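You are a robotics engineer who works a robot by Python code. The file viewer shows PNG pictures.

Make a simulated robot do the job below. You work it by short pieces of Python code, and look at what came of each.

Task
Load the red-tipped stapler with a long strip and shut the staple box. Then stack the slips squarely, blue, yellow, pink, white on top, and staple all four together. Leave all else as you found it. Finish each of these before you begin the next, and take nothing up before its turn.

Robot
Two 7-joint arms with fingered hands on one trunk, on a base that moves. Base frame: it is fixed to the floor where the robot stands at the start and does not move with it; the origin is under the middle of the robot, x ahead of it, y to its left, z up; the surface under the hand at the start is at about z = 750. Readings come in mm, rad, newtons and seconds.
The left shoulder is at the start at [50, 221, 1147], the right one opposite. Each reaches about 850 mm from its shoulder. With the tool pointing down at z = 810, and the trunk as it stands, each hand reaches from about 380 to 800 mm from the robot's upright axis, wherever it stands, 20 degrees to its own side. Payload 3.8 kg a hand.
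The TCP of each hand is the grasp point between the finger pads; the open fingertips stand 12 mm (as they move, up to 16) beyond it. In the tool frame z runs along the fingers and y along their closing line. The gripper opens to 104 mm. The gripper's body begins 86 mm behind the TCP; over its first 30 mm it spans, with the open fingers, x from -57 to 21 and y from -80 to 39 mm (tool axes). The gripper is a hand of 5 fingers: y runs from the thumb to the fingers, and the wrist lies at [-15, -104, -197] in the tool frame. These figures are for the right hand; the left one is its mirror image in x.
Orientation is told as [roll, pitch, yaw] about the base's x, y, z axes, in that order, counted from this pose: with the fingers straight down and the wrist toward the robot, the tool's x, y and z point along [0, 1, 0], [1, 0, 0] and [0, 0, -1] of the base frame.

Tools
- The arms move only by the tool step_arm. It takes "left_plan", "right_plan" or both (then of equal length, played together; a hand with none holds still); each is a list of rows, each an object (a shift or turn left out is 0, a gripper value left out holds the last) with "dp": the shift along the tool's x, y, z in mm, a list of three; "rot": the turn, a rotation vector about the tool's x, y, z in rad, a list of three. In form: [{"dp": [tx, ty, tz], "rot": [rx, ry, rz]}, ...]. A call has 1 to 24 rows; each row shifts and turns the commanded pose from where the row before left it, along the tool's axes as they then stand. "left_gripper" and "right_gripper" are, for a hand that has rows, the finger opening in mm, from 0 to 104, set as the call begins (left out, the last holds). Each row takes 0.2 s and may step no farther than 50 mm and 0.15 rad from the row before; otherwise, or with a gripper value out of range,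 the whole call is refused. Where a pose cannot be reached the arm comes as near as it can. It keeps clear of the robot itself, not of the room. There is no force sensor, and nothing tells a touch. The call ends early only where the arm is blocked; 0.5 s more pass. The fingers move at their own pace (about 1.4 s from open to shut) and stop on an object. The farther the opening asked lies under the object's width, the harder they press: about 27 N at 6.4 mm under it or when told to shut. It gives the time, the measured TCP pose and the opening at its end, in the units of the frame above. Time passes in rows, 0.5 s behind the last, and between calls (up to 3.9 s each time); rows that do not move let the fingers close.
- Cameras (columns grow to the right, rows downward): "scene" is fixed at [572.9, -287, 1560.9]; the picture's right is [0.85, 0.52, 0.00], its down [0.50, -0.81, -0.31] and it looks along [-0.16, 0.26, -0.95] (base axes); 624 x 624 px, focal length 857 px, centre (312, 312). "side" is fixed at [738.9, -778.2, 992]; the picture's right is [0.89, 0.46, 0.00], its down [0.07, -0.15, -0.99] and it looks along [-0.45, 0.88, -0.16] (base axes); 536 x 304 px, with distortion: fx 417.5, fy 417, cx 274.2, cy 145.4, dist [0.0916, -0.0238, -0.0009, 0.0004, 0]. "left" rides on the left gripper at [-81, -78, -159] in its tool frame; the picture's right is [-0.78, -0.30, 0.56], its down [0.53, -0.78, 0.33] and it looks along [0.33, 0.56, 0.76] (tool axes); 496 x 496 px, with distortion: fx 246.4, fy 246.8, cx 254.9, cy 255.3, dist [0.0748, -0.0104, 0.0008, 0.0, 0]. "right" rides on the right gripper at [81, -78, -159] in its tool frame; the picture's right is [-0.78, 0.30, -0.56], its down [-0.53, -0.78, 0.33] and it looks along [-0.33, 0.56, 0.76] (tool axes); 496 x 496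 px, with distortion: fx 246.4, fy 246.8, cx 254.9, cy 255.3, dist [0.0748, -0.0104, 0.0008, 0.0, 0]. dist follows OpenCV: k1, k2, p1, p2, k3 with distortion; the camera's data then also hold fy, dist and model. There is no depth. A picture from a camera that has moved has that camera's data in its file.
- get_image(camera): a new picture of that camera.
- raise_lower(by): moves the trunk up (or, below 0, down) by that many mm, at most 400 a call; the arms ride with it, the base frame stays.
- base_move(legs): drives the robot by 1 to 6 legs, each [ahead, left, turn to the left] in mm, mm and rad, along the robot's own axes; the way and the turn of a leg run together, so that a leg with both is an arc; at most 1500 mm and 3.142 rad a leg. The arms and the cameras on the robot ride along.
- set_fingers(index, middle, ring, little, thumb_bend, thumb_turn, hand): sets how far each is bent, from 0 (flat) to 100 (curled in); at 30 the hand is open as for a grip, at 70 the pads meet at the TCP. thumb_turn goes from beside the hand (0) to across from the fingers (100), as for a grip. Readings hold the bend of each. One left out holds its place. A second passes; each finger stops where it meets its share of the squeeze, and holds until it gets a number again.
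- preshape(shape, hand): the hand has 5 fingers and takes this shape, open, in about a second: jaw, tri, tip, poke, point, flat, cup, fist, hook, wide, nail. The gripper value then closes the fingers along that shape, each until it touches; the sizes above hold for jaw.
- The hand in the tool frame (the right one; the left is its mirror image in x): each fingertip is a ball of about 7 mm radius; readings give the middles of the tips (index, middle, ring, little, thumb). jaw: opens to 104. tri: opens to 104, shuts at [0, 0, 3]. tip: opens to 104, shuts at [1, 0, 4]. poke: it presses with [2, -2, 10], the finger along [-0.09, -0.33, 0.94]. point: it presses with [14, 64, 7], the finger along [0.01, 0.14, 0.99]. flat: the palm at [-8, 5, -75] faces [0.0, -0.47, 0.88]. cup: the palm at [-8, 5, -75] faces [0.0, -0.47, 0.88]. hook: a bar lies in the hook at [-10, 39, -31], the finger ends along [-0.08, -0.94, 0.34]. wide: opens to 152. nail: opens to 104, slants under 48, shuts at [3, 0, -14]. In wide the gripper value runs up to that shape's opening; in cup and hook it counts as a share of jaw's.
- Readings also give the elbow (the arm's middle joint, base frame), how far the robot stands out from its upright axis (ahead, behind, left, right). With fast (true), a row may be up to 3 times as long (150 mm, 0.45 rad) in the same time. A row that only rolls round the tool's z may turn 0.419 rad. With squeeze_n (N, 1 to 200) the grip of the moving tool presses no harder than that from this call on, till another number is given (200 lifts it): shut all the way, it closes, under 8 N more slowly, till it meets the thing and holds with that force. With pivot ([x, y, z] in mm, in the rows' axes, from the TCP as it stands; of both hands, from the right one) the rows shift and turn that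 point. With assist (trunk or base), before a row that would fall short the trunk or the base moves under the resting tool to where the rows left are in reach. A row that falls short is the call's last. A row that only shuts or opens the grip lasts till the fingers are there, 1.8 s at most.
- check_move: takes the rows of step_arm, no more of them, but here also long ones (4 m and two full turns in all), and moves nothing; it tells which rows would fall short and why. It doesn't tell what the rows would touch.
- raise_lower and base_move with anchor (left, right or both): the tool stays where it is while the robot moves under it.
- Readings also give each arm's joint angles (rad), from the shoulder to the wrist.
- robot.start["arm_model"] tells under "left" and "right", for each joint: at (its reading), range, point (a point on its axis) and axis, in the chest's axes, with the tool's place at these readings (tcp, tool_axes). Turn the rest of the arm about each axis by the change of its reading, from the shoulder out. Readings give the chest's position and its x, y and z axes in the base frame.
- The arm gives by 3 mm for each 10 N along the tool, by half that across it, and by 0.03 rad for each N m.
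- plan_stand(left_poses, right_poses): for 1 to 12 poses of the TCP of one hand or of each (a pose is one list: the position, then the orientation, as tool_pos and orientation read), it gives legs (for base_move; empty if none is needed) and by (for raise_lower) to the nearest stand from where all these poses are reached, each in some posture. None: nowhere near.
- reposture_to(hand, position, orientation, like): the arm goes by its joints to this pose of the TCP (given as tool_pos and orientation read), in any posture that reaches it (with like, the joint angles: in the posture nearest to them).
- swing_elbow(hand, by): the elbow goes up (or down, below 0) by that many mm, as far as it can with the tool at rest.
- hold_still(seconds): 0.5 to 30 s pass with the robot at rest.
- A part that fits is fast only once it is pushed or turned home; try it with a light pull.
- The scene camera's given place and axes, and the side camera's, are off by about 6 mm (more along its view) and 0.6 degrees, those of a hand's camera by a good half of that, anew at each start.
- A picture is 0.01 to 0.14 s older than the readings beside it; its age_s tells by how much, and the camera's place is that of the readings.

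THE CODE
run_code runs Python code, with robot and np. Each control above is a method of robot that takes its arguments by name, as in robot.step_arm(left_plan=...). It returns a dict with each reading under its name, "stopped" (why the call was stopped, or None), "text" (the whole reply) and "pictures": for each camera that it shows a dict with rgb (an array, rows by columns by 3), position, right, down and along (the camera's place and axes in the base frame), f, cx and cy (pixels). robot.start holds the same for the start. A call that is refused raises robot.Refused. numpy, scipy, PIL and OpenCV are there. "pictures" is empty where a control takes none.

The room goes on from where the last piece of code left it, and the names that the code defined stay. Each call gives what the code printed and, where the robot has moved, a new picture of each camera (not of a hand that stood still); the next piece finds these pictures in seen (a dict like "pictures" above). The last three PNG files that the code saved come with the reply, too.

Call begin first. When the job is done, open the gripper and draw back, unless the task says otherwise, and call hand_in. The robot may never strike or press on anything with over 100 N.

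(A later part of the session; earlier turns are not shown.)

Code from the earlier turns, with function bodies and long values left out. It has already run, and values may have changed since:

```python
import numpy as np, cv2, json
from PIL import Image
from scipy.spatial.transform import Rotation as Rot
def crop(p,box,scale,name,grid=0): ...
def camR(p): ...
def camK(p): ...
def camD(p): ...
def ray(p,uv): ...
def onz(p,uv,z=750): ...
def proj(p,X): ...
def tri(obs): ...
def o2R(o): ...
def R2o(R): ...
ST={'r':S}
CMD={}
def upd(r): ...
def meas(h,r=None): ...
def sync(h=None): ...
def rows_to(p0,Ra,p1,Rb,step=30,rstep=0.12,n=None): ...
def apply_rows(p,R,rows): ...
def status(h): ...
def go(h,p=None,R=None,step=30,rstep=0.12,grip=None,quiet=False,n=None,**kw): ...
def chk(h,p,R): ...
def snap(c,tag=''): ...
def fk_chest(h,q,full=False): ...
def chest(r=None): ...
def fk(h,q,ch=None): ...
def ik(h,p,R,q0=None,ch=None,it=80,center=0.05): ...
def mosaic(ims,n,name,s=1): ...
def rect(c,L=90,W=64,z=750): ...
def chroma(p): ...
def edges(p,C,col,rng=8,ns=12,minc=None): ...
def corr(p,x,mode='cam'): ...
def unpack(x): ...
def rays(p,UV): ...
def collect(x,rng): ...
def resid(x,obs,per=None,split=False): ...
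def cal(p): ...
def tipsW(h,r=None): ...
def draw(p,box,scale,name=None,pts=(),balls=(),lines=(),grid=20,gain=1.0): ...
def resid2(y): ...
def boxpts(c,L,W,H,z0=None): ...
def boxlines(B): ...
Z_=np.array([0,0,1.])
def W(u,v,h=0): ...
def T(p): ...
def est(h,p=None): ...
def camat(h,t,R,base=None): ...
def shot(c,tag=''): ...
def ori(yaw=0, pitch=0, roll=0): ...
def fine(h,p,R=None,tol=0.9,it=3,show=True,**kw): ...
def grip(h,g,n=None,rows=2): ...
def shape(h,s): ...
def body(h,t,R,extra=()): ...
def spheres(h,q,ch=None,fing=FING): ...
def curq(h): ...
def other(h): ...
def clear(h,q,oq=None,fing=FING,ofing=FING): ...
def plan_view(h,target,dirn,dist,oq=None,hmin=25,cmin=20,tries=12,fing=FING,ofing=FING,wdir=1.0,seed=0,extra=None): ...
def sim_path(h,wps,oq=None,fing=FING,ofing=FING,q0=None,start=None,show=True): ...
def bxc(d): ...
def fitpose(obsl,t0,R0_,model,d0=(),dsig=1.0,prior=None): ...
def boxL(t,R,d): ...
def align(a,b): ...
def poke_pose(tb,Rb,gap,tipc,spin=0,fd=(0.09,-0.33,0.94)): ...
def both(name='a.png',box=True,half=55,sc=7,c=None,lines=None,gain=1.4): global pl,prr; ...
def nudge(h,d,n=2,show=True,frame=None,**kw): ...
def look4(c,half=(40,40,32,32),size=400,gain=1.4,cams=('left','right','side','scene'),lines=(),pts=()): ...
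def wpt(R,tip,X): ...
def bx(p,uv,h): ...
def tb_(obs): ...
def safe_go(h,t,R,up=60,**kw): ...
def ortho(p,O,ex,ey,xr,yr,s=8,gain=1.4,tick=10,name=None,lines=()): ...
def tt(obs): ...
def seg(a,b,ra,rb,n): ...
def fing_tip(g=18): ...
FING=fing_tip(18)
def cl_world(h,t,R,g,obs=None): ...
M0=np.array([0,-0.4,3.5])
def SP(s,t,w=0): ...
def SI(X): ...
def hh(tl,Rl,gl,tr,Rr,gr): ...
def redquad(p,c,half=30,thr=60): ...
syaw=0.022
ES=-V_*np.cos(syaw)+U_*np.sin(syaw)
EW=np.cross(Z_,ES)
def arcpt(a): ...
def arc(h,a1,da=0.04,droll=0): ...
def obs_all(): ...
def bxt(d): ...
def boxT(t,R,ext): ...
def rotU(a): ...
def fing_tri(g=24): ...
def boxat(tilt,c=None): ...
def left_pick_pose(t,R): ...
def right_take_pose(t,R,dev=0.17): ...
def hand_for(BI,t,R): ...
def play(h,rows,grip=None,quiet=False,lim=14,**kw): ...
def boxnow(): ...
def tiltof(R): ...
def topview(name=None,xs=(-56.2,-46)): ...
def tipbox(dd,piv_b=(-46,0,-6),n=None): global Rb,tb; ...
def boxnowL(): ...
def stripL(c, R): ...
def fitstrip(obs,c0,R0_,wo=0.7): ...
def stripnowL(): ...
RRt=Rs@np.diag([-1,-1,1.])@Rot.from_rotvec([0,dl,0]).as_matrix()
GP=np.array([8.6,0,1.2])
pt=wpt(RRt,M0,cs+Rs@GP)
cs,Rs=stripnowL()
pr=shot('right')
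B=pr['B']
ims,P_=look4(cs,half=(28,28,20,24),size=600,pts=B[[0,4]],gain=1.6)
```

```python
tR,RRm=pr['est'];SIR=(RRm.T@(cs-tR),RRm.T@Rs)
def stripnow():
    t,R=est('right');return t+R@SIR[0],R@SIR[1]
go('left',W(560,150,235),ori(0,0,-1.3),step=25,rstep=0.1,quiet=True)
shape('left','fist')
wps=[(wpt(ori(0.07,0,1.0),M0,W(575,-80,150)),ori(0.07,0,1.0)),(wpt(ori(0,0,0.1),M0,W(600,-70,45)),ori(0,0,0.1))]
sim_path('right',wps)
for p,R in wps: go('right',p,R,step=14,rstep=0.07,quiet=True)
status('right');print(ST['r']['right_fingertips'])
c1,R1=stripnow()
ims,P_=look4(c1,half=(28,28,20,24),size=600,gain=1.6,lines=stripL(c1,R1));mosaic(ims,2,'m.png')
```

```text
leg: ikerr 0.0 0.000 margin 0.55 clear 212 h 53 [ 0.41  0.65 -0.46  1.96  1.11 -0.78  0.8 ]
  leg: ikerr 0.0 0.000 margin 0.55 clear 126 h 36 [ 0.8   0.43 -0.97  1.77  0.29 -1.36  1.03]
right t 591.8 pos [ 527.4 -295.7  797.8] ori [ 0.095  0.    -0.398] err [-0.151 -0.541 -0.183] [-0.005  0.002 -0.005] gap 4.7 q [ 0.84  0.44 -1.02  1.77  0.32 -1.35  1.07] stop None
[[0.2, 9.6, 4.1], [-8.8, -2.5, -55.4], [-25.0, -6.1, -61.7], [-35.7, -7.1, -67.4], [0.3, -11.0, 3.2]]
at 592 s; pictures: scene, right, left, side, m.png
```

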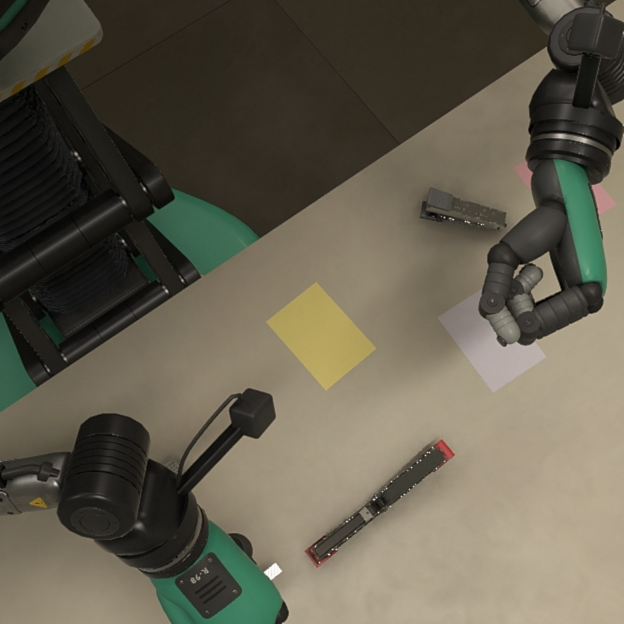

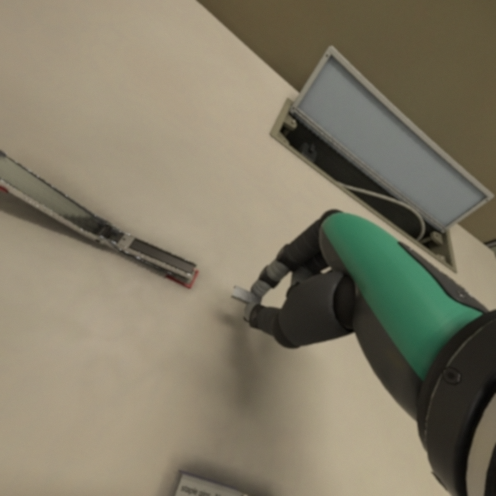

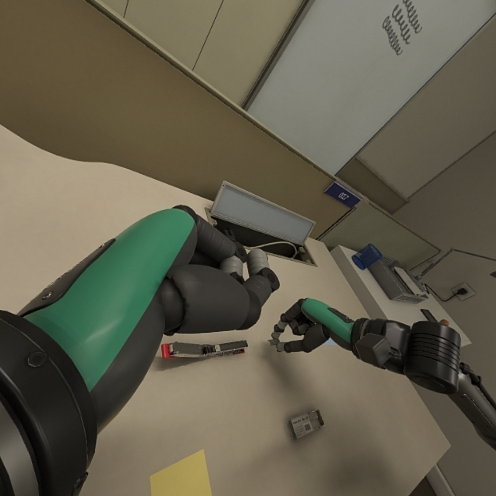

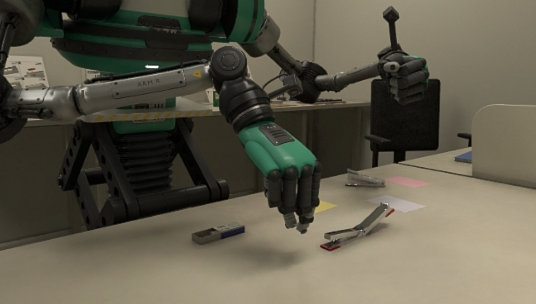

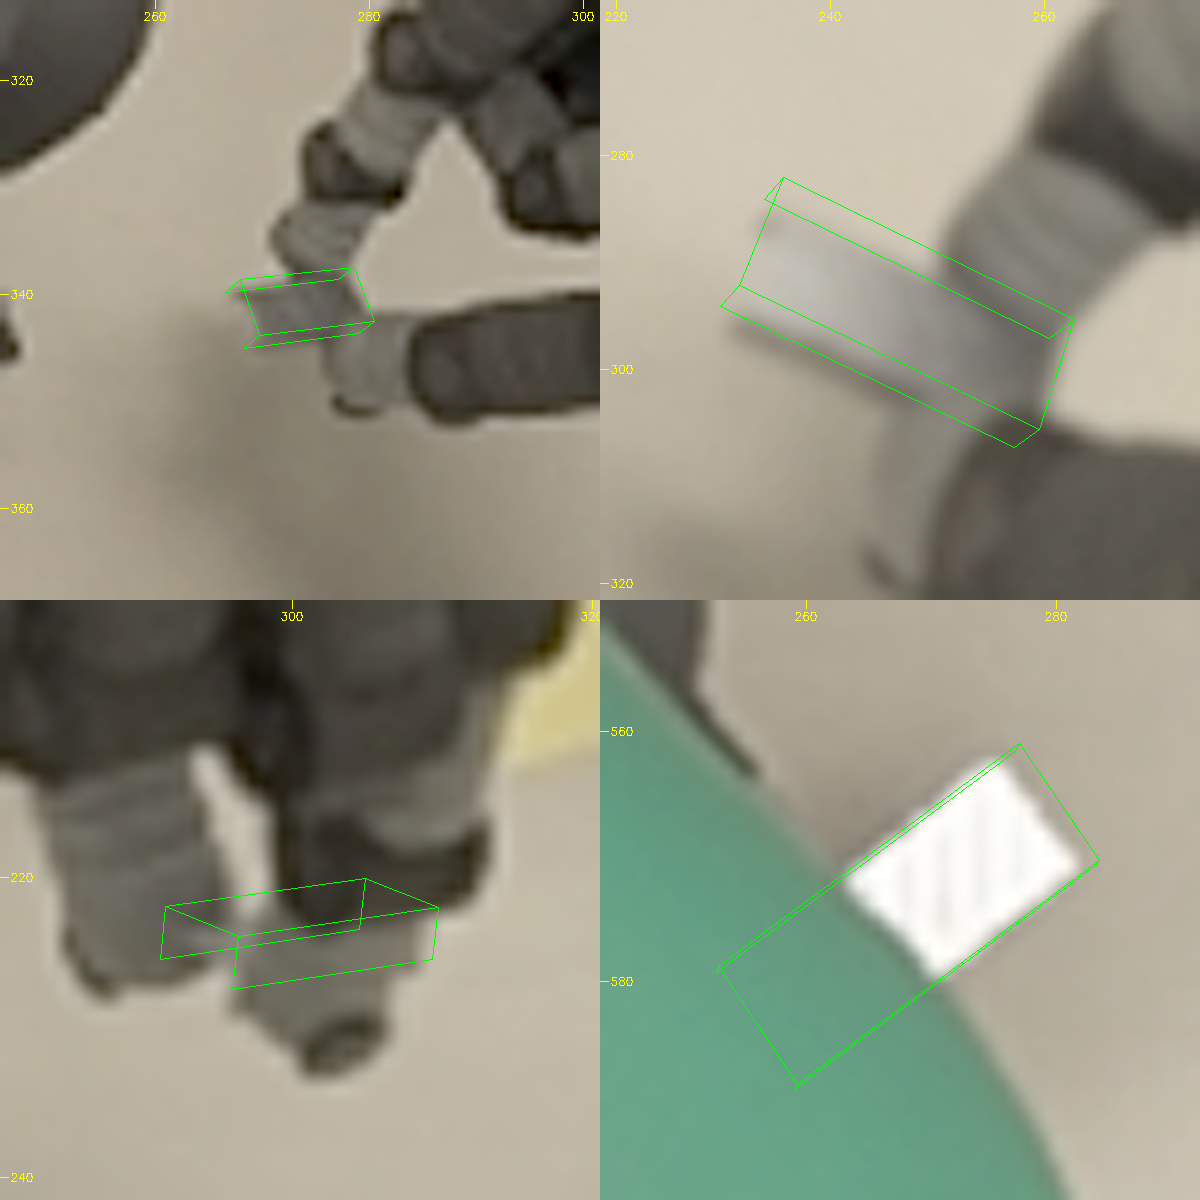

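```python
print(FING)
RI=ori(syaw,0,-0.22)
pI=wpt(RI,M0,SP(66,26))
qI,e,er,mg=ik('right',pI,RI,curq('right'));print(qI.round(2),mg)
FFIST=np.array([[-10,20,-40,30],[15,20,-40,28],[35,15,-45,24],[-5,-25,-40,26]],float) 
VW=[]
for el in(0.55,0.8):
    for dist in(110,):
        d=-ES*np.cos(el)+Z_*np.sin(el)
        VW.append(plan_view('left',SP(50,19),d,dist,oq=qI,cmin=18,hmin=22,extra=obs_all(),tries=14,wdir=1.5))
```

```text
[[ 12.     30.    -78.      9.5  ]
 [ 10.25   30.75  -66.75    9.375]
 [  8.5    31.5   -55.5     9.25 ]
 [  6.75   32.25  -44.25    9.125]
 [  5.     33.    -33.      9.   ]
 [  3.5    29.    -20.5     8.5  ]
 [  2.     25.     -8.      8.   ]
 [  1.     20.5    -2.      7.3  ]
 [  0.     16.      4.      6.6  ]
 [  0.     18.5    10.      3.5  ]
 [  8.    -29.    -90.     15.   ]
 [  7.    -31.333 -76.667  13.667]
 [  6.    -33.667 -63.333  12.333]
 [  5.    -36.    -50.     11.   ]
 [  4.    -33.333 -38.667  10.5  ]
 [  3.    -30.667 -27.333  10.   ]
 [  2.    -28.    -16.      9.5  ]
 [  1.    -22.5    -6.5     8.55 ]
 [  0.    -17.      3.      7.6  ]
 [  0.    -20.      9.      3.5  ]
 [ -9.     32.    -76.      9.5  ]
 [ -9.667  32.333 -60.167   9.333]
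 [-10.333  32.667 -44.333   9.167]
 [-11.     33.    -28.5     9.   ]
 [-10.5    18.5   -29.25    8.75 ]
 [-10.      4.    -30.      8.5  ]
 [ -9.     -3.5   -47.      7.   ]
 [-28.     26.    -77.      9.5  ]
 [-28.     26.333 -62.333   9.333]
 [-28.     26.667 -47.667   9.167]
 [-28.     27.    -33.      9.   ]
 [-27.     13.    -34.5     8.75 ]
 [-26.     -1.    -36.      8.5  ]
 [-25.     -7.    -55.      7.   ]
 [-47.     17.    -80.      9.5  ]
 [-46.333  17.    -68.      9.333]
 [-45.667  17.    -56.      9.167]
 [-45.     17.    -44.      9.   ]
 [-42.5     7.    -45.      8.75 ]
 [-40.     -3.    -46.      8.5  ]
 [-36.     -8.    -62.      7.   ]]
[ 1.    0.1  -1.23  1.4   0.17 -1.54  1.03] 0.47075843411252283
view cost 3.36 tcp [488.105  -1.564  77.54 ] ori [ 2.049  1.089 -2.836] dist 148 ang 0.13 ab [ 0.69 -0.4 ] clear 17 h 21 q [ 0.56  0.62 -0.66  1.45  1.94 -1.5   1.97]
view cost 7.66 tcp [721.325  48.667  33.092] ori [-0.735 -0.382 -0.16 ] dist 177 ang 0.16 ab [0.68 0.69] clear 17 h 20 q [ 0.63  0.32 -0.36  1.13  1.51 -0.65 -0.48]
at 592 s; pictures: none, as the robot has not moved
```

```python
VW=[]
for ro in(0.0,0.25):
    RI=ori(syaw,0,ro);pI=wpt(RI,M0,SP(66,26));qI,e,er,mg=ik('right',pI,RI,curq('right'))
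    for el in(0.55,0.8):
        d=-ES*np.cos(el)+Z_*np.sin(el);print(ro,el,end=' ')
        VW.append(plan_view('left',SP(50,19),d,115,oq=qI,cmin=16,hmin=22,extra=obs_all(),tries=10,wdir=1.5))
```

```text
0.0 0.55 view cost 0.32 tcp [498.893 -46.042  70.825] ori [ 1.699  1.022 -3.016] dist 123 ang 0.03 ab [ 0.68 -0.39] clear 16 h 22 q [ 0.54  0.53 -0.63  1.55  1.73 -1.43  2.3 ]
0.0 0.8 view cost 2.19 tcp [488.179 -24.12   66.928] ori [1.508 1.1   2.97 ] dist 138 ang 0.13 ab [ 0.69 -0.4 ] clear 15 h 21 q [ 0.67  0.64 -0.8   1.56  1.79 -1.44  2.22]
0.25 0.55 view cost 0.32 tcp [502.333 -48.144  68.417] ori [ 1.62   0.988 -3.058] dist 123 ang 0.03 ab [ 0.68 -0.33] clear 16 h 22 q [ 0.55  0.51 -0.63  1.55  1.7  -1.43  2.37]
0.25 0.8 view cost 0.38 tcp [500.893 -57.221  60.771] ori [1.295 1.004 2.952] dist 126 ang 0.02 ab [ 0.68 -0.39] clear 16 h 22 q [ 0.52  0.41 -0.55  1.63  1.42 -1.56  2.53]
at 592 s; pictures: none, as the robot has not moved
```

```python
blk=np.array([[*W(490,-20,70),60],[*W(490,60,70),50]])
VW=[]
for ro in(-0.1,0.25):
    RI=ori(syaw,0,ro);pI=wpt(RI,M0,SP(66,26));qI,e,er,mg=ik('right',pI,RI,curq('right'))
    for el in(0.45,0.65):
        d=-ES*np.cos(el)+Z_*np.sin(el);print(ro,el,end=' ')
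        VW.append(plan_view('left',SP(50,19),d,135,oq=qI,cmin=16,hmin=22,extra=np.r_[obs_all(),blk],tries=14,wdir=1.5,seed=3))
```

```text
-0.1 0.45 view cost 1.68 tcp [738.179  19.474  47.978] ori [ 0.538 -0.514 -1.574] dist 144 ang 0.13 ab [ 0.69 -0.38] clear 28 h 35 q [ 0.91  0.34 -0.66  0.87  1.95 -0.89 -1.97]
-0.1 0.65 view cost 0.84 tcp [741.068  18.04   34.633] ori [ 0.434 -0.349 -1.506] dist 143 ang 0.08 ab [ 0.69 -0.39] clear 42 h 22 q [ 0.99  0.33 -0.77  0.86  1.75 -0.87 -1.73]
0.25 0.45 view cost 7.85 tcp [729.42   73.563  34.058] ori [ 0.343 -0.457 -1.176] dist 162 ang 0.30 ab [ 0.7 -0.4] clear 40 h 22 q [ 0.74  0.45 -0.56  1.16  1.58 -0.71 -1.41]
0.25 0.65 view cost 1.47 tcp [723.594   7.957  40.612] ori [-0.866 -0.652 -0.358] dist 156 ang 0.10 ab [0.68 0.68] clear 23 h 22 q [ 0.87  0.07 -0.02  0.52  1.76 -1.08 -1.26]
at 592 s; pictures: none, as the robot has not moved
```

```python
tv,Rv,qv=VW[1]
RI=ori(syaw,0,-0.25);pI=wpt(RI,M0,SP(66,26));qI,e,er,mg=ik('right',pI,RI,curq('right'))
print(clear('left',qv,qI))
wps=[(W(700,170,200),ori(-0.9,-0.1,-0.3)),(tv+Z_*110,Rv),(tv,Rv)]
q,res=sim_path('left',wps);print(q.round(2),qv.round(2))
for i,(p,R) in enumerate(wps[:2]):
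    print(chk('left',p,R).split('\n')[0]);go('left',p,R,step=25,rstep=0.11,quiet=True)
status('left');print(hh if False else '', clear('left',curq('left')))
```

```text
(np.float64(37.41017848542157), np.float64(22.338944418845585))
  leg: ikerr 0.0 0.000 margin 0.53 clear 128 h 156 [ 1.24  0.56 -0.59  0.95  1.53 -1.48 -0.67]
  leg: ikerr 0.0 0.000 margin 0.60 clear 100 h 132 [ 1.01  0.37 -0.6   1.13  1.5  -1.02 -1.4 ]
  leg: ikerr 0.0 0.000 margin 0.65 clear 81 h 22 [ 0.93  0.25 -0.56  0.86  1.55 -0.95 -1.72]
[ 0.93  0.25 -0.56  0.86  1.55 -0.95 -1.72] [ 0.99  0.33 -0.77  0.86  1.75 -0.87 -1.73]
every row is in reach
every row is in reach
left t 596.7 pos [ 692.8 -265.4  891.3] ori [ 0.428 -0.351 -1.895] err [ 1.442  2.054 -2.833] [-0.     0.006  0.003] gap 0.0 q [ 1.01  0.38 -0.61  1.13  1.52 -1.02 -1.4 ] stop None
 (np.float64(103.71419524430448), np.float64(130.23768924419755))
at 597 s; pictures: scene, left, side
```

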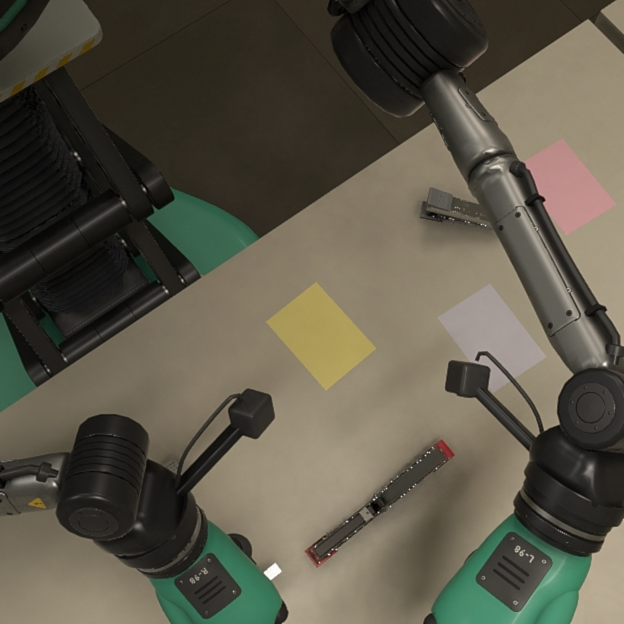

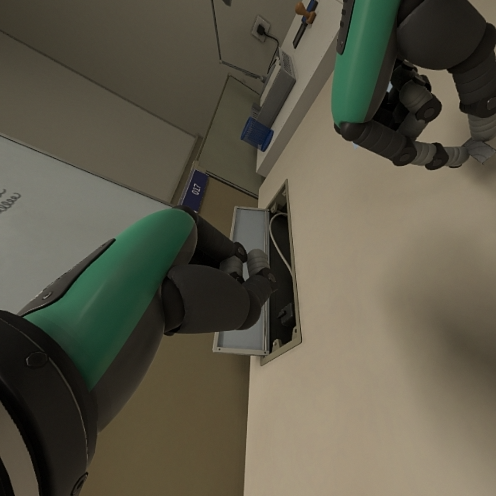

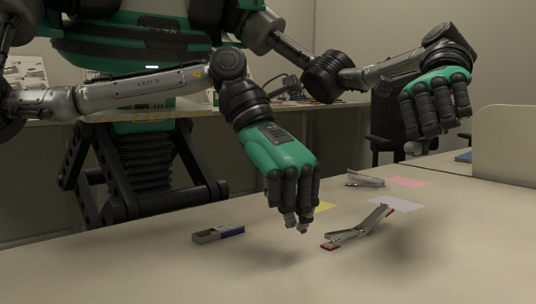

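```python
fine('left',tv,Rv,step=20)
def mtop(s): return 21.7-(79-s)*0.128
def magL(w=5.85):
    return [np.array([SP(s,mtop(s),j*w) for s in(25,79)]) for j in(-1,1)]+[np.array([SP(79,21.7,-w),SP(79,21.7,w)])]
pl=shot('left');LV0=pl;print(SI(pl['position']))
uv=proj(pl,SP(55,19));print(uv)
a=draw(pl,(uv[0]-70,uv[1]-50,min(uv[0]+70,496),uv[1]+50),7,gain=1.6)
b_=draw(pl,(uv[0]-70,uv[1]-50,min(uv[0]+70,496),uv[1]+50),7,gain=1.6,lines=magL())
mosaic([a,b_],1,'m.png')
MD=(ES*np.cos(0.128)+Z_*np.sin(0.128));MN=(-ES*np.sin(0.128)+Z_*np.cos(0.128));MO=SP(50,mtop(50))
sc=shot('scene');SC0p=sc
mosaic([ortho(pl,MO,EW,MD,(-16,16),(-35,40),s=12,gain=1.7,tick=5),ortho(sc,MO,EW,MD,(-16,16),(-35,40),s=12,gain=1.7,tick=5)],2,'m2.png')
```

```text
left at [741.724  18.079  34.395] err [ 0.655  0.039 -0.238] 0.006 k 2 gap 0.0 q [ 0.93  0.26 -0.57  0.87  1.56 -0.94 -1.71]
[-59.4 109.  -10.8]
[428.35  148.973]
at 600 s; pictures: scene, left, side, m.png, m2.png
```

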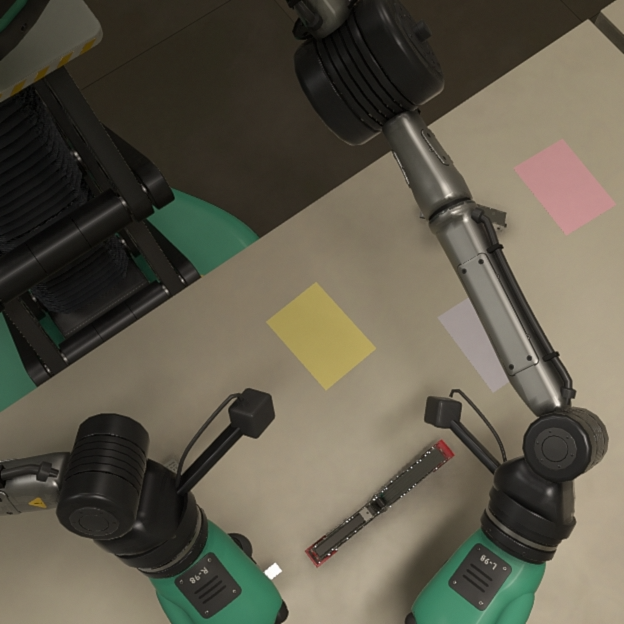

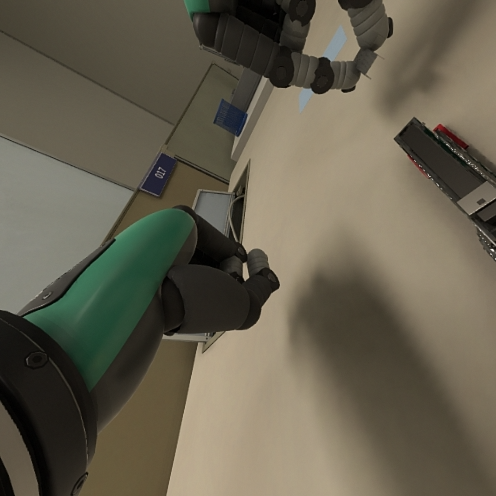

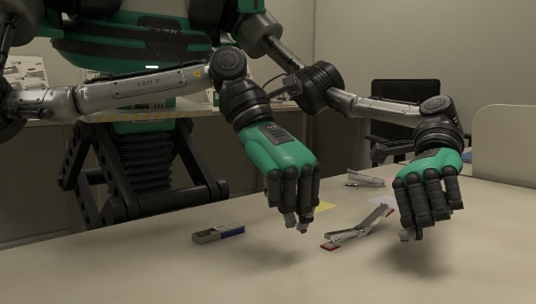

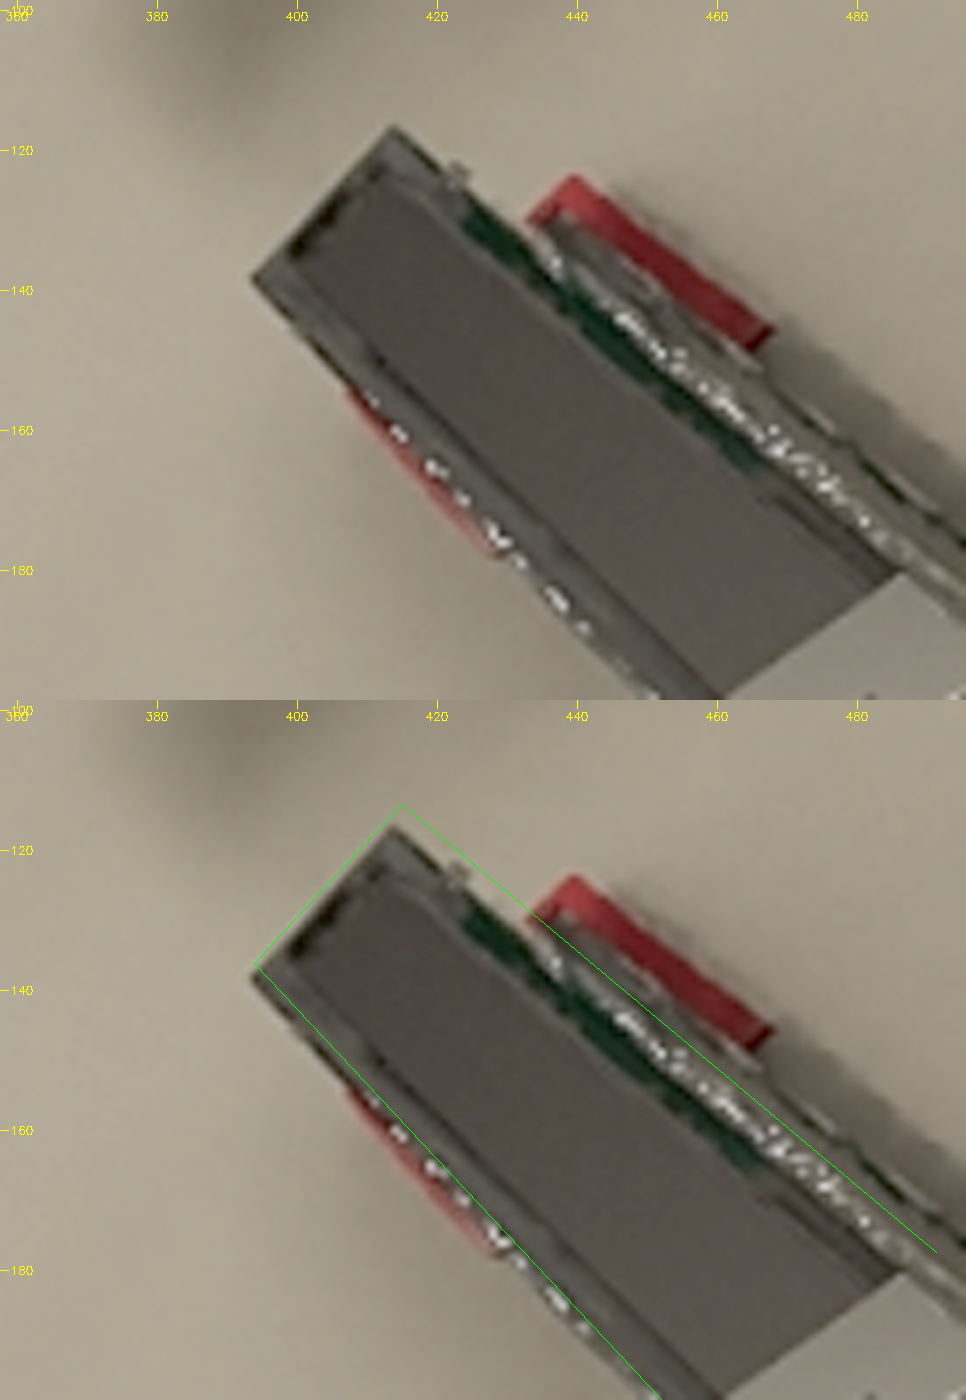

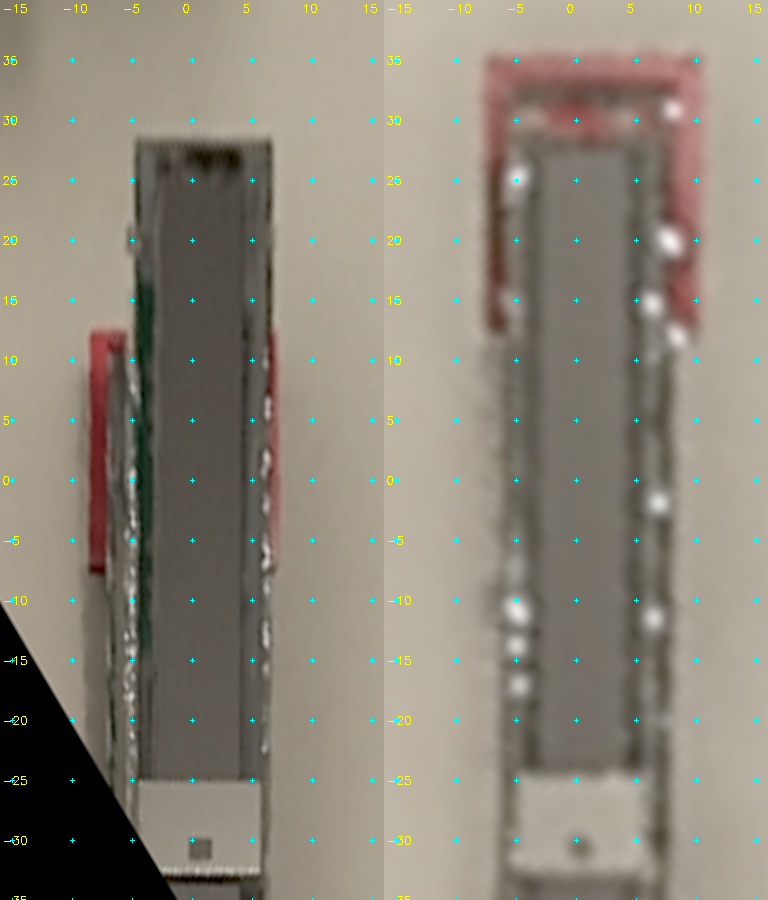

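```python
fine('left',tv+EW*12,Rv,step=8)
RI=ori(syaw+0.008,0,-0.2)
c0,R0_=stripnow();print('pinch in strip',((shot('right')['B'][[0,4]]-c0)@R0_).round(1))
p1=wpt(RI,M0,SP(66,26+22,0.9));p2=wpt(RI,M0,SP(66,26+9,0.9))
sim_path('right',[(p1,RI),(p2,RI)])
go('right',CMD['right'][0]+Z_*8,quiet=True)
go('right',p1,RI,step=12,rstep=0.06,quiet=True)
fine('right',p2,RI,step=6)
def insview(name='m.png',tag=''):
    global IV
    pl=shot('left');pr=shot('right');sd=shot('side');c1,R1=pr['est'][0]+pr['est'][1]@SIR[0],pr['est'][1]@SIR[1]
    IV=dict(left=pl,right=pr,side=sd,c=c1,R=R1)
    a=ortho(pl,MO,EW,MD,(-22,24),(-30,45),s=12,gain=1.7,tick=5)
    uv=np.round(proj(pr,c1));b=draw(pr,(uv[0]-36,uv[1]-27,uv[0]+36,uv[1]+27),8.3,gain=1.6)
    uv=np.round(proj(sd,c1));c=draw(sd,(uv[0]-24,uv[1]-18,uv[0]+24,uv[1]+18),12.45,gain=1.6)
    M=np.zeros((900,552+600,3),np.uint8);M[:a.shape[0],:a.shape[1]]=a[:900];M[:b.shape[0],552:552+b.shape[1]]=b;M[450:450+c.shape[0],552:552+c.shape[1]]=c[:450]
    Image.fromarray(M).save(name);print('cam',SI(pl['position']),'tips',SI(pr['B'][[0,4]]).tolist())
insview()
```

```text
left at [753.126  18.308  34.042] err [ 0.061  0.004 -0.591] 0.008 k 3 gap 0.0 q [ 0.98  0.22 -0.56  0.76  1.57 -0.96 -1.77]
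pinch in strip [[  8.7 -10.    2.2]
 [  8.9  10.6   1.3]]
  leg: ikerr 0.0 0.000 margin 0.44 clear 30 h 38 [ 1.03  0.12 -1.2   1.46  0.2  -1.57  1.02]
  leg: ikerr 0.0 0.000 margin 0.46 clear 30 h 26 [ 1.02  0.12 -1.22  1.44  0.19 -1.54  1.03]
right at [610.517  -5.137  37.733] err [ 0.286 -0.38  -0.697] 0.005 k 3 gap 4.7 q [ 1.    0.11 -1.21  1.43  0.17 -1.54  1.03]
cam [-59.2 109.1   0.6] tips [[66.3, 33.7, 11.2], [66.1, 34.5, -9.4]]
at 608 s; pictures: scene, right, left, side, m.png
```

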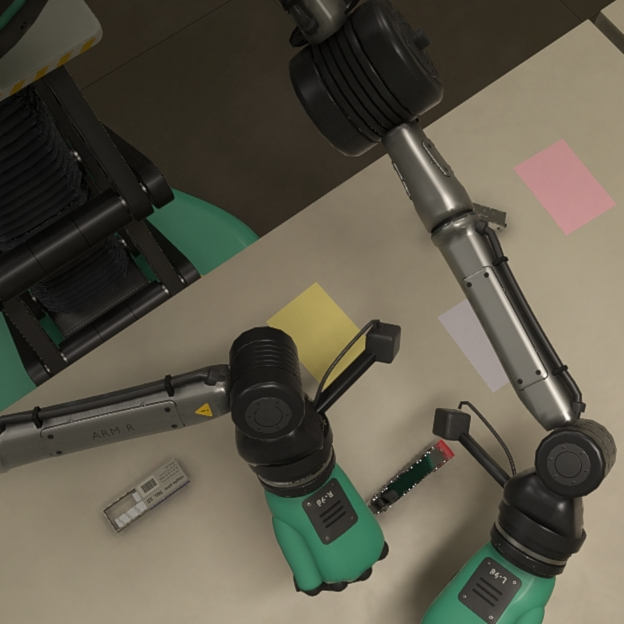

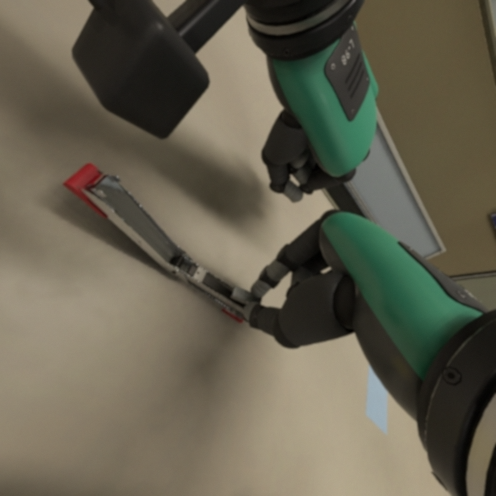

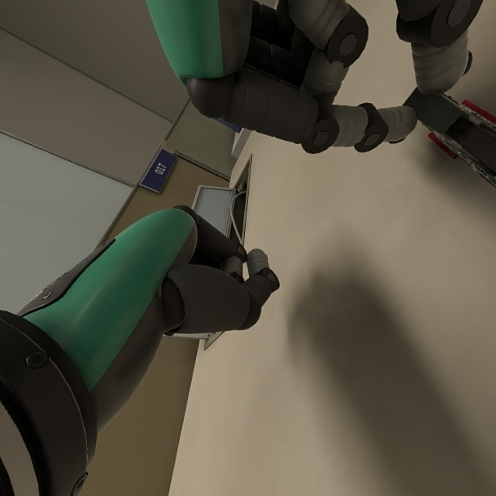

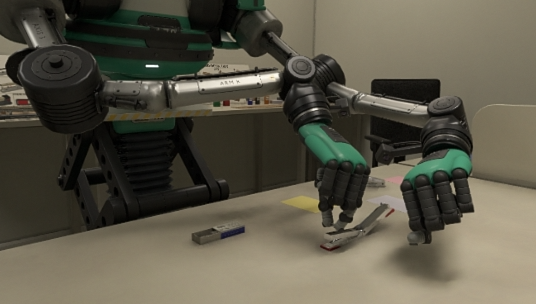

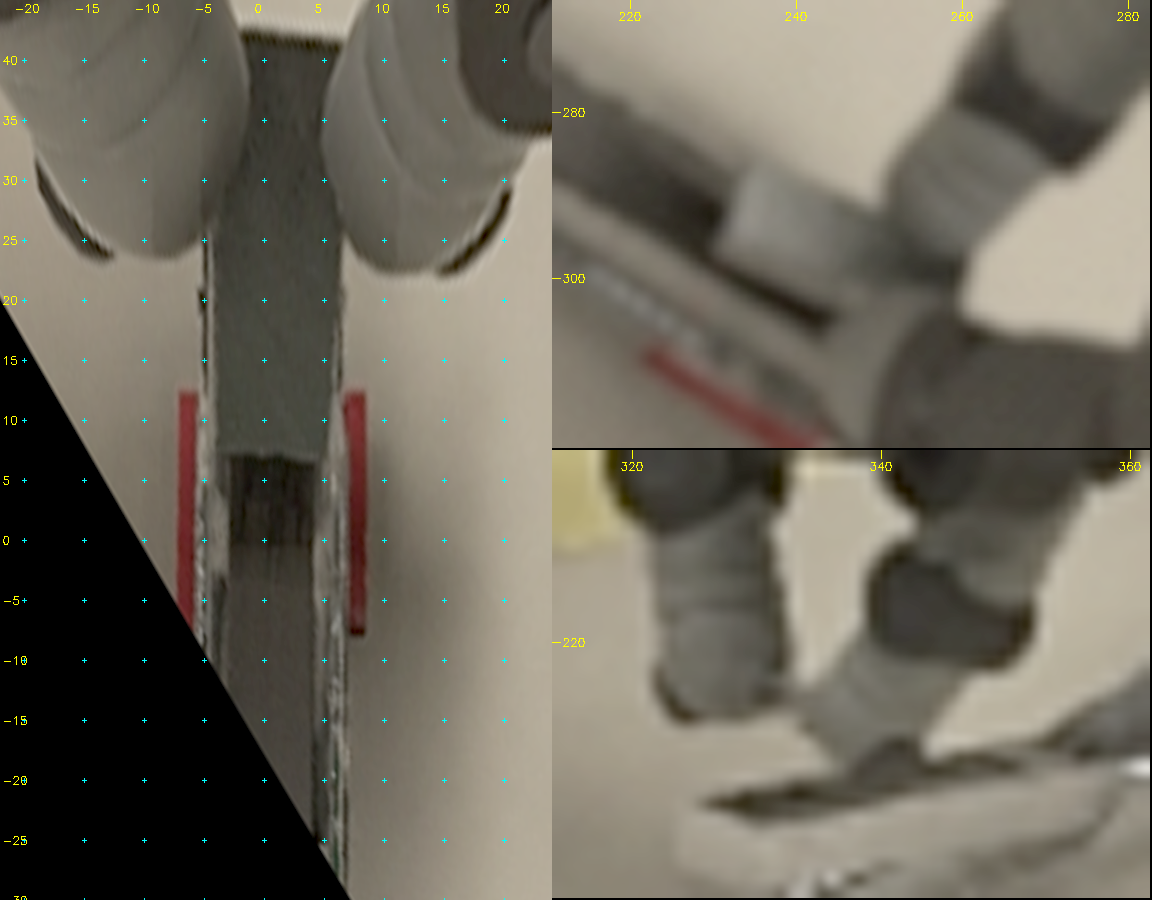

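```python
def closeup(pl,name=None,yr=(-14,36),s=18):
    im=ortho(pl,MO,EW,MD,(-12,14),yr,s=s,gain=2.0,tick=2 if s>30 else 5)
    if name: Image.fromarray(im).save(name)
    return im
def prof(pl,y0,y1):
    im=ortho(pl,MO,EW,MD,(-10,12),(y0,y1),s=10,gain=1,tick=1000).astype(float)
    return im[:, :, :].mean(0).mean(1)
a0=closeup(IV['left'])
nudge('right',-Z_*3.5)
insview('m0.png')
mosaic([a0,closeup(IV['left'])],2,'m.png')
```

```text
cmd [ 0.   0.  -3.5] est [-0.5 -0.5 -2.4] fk [ 0.2  0.3 -1.8] q [ 0.998  0.108 -1.21   1.424  0.169 -1.534  1.028] chest [55.2, -75.8, 1154.3]
cam [-59.2 109.1   0.6] tips [[66.8, 31.3, 10.6], [66.6, 32.2, -10.0]]
at 609 s; pictures: scene, side, m0.png, m.png
```

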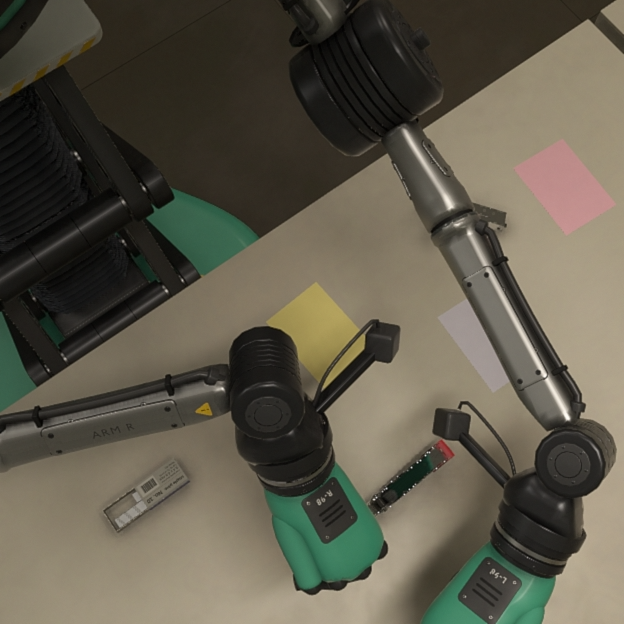

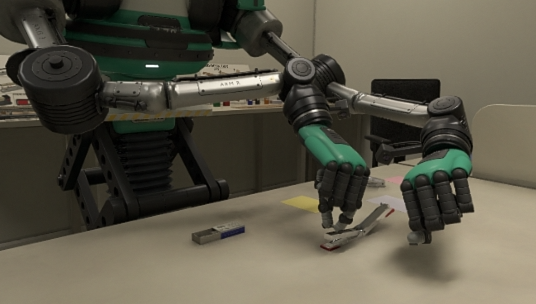

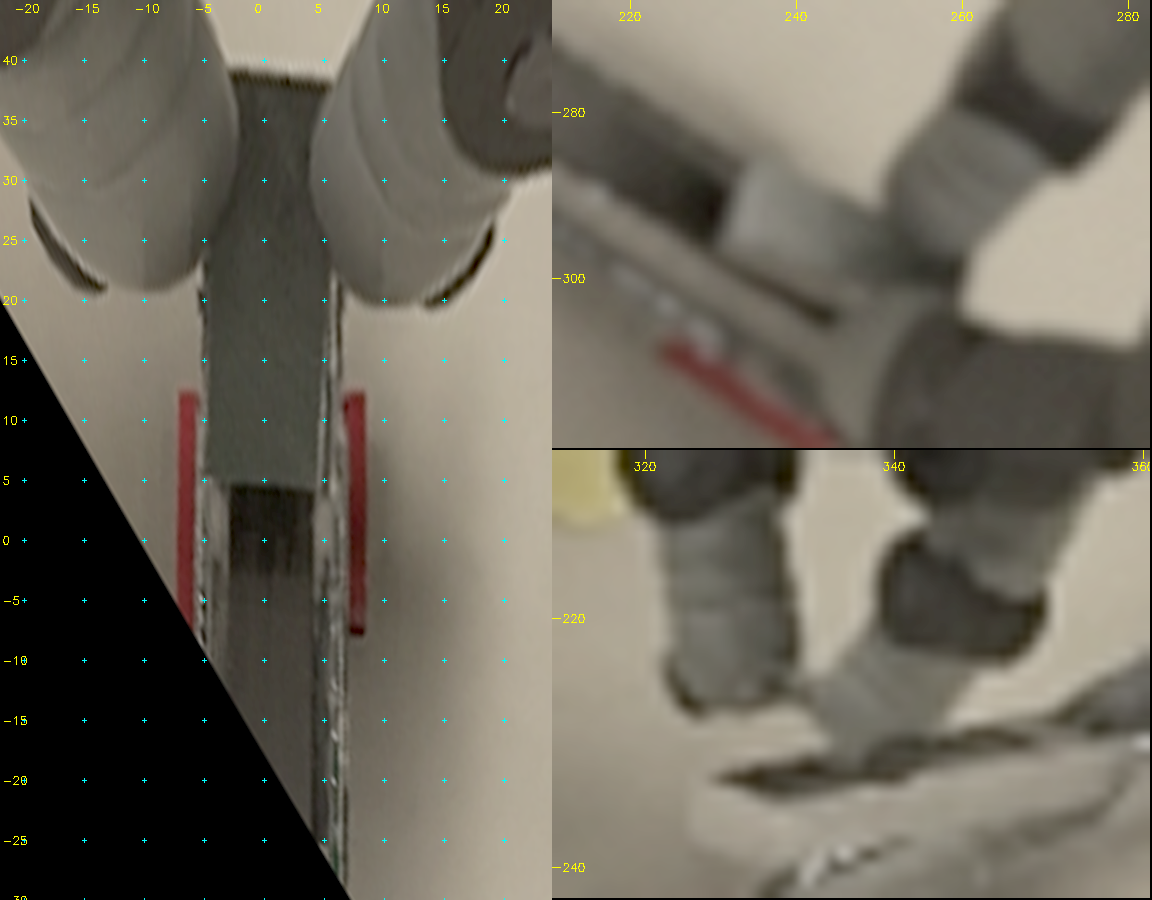

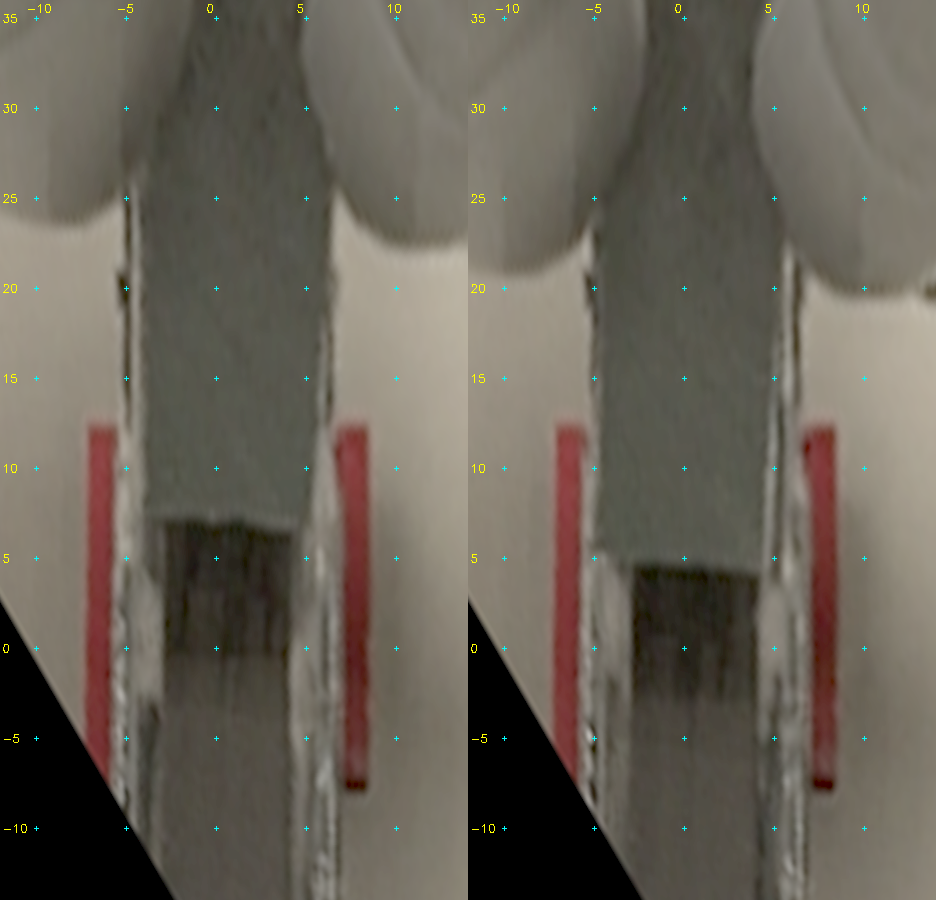

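```python
def rotabout(h,piv,rv,d=np.zeros(3),n=3):
    p,R=CMD[h];G=Rot.from_rotvec(rv).as_matrix();return go(h,piv+G@(p-piv)+d,G@R,quiet=True,n=n)
c1,R1=stripnow()
SD=R1[:,0]*np.sign(R1[:,0]@ES)
a0=closeup(IV['left'])
rotabout('right',c1,SD*0.09,EW*0.8)
insview('m0.png')
mosaic([a0,closeup(IV['left'])],2,'m.png')
```

```text
cam [-59.1 109.    0.6] tips [[65.6, 32.3, 13.1], [66.3, 31.5, -7.5]]
at 610 s; pictures: scene, right, side, m0.png, m.png
```

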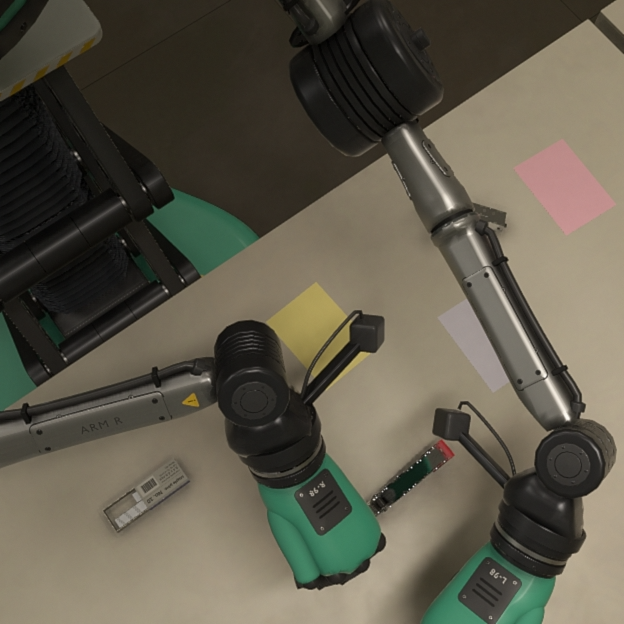

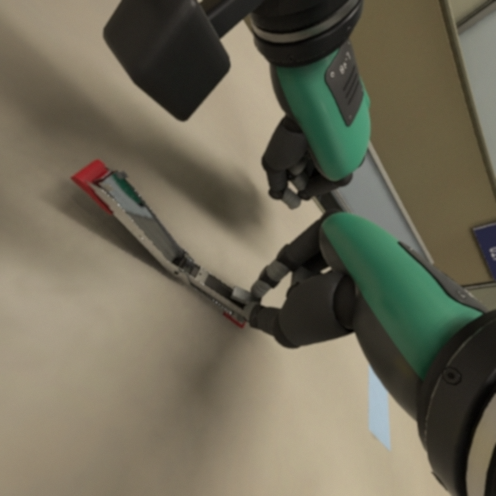

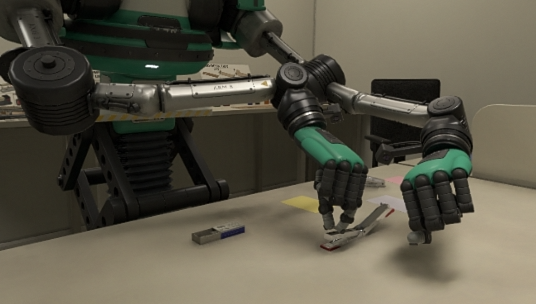

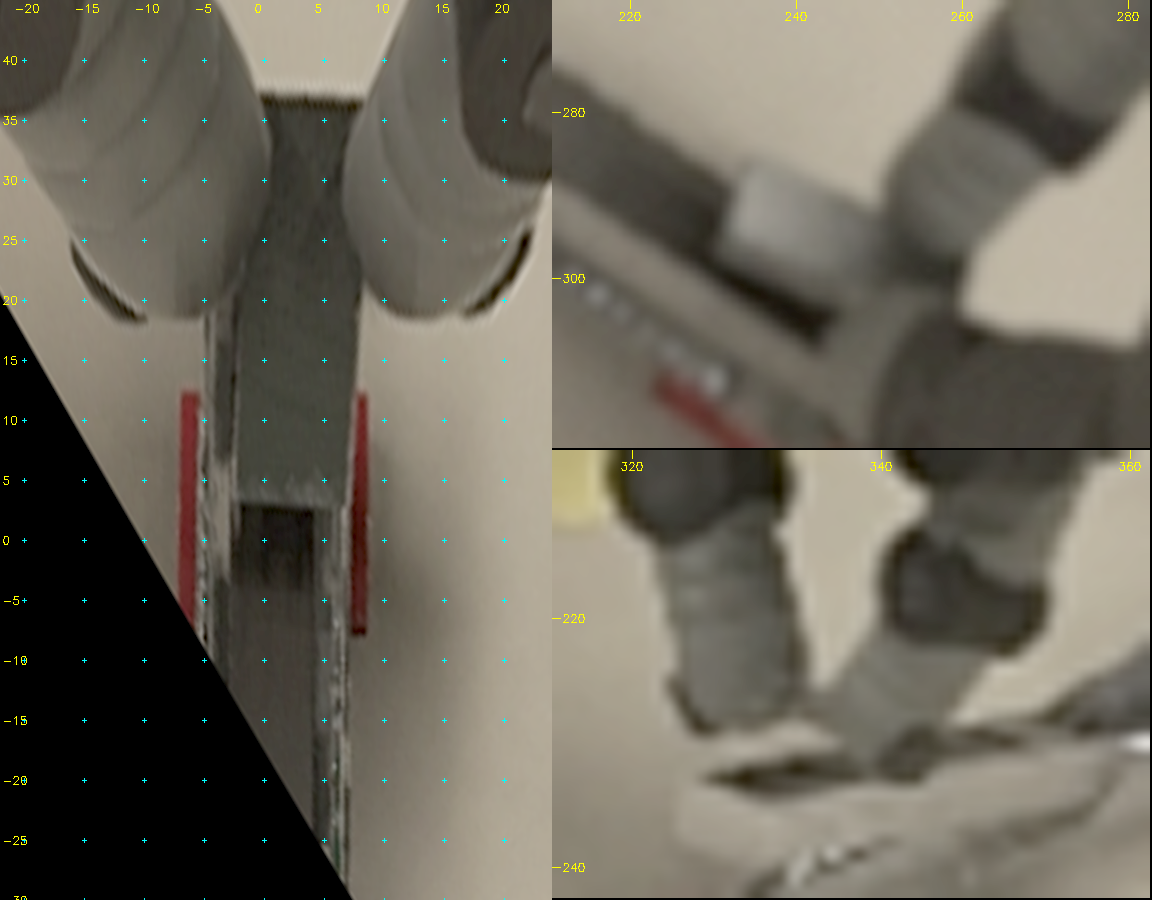

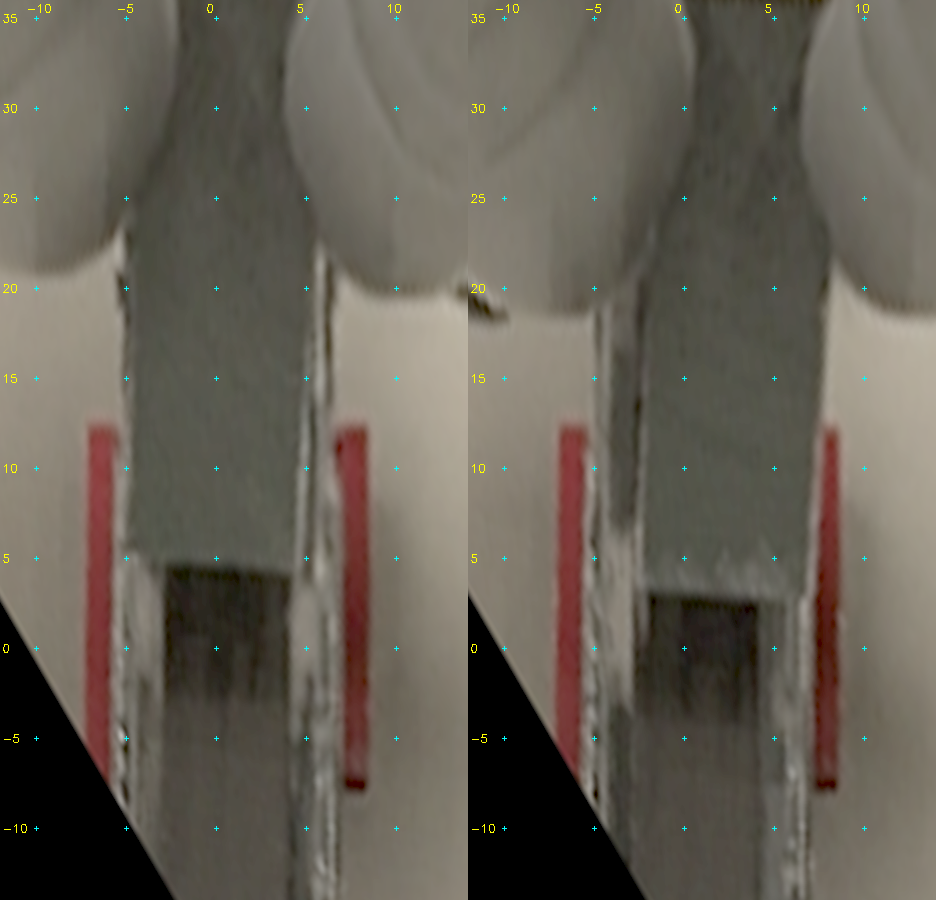

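```python
c1,R1=stripnow();rear=c1-SD*12.5
a0=closeup(IV['left'])
rotabout('right',rear,-Z_*0.047,-EW*1.3)
insview('m0.png')
mosaic([a0,closeup(IV['left'])],2,'m.png')
```

```text
cam [-59.3 109.    0.6] tips [[66.1, 32.2, 10.4], [65.8, 31.4, -10.2]]
at 611 s; pictures: scene, side, m0.png, m.png
```

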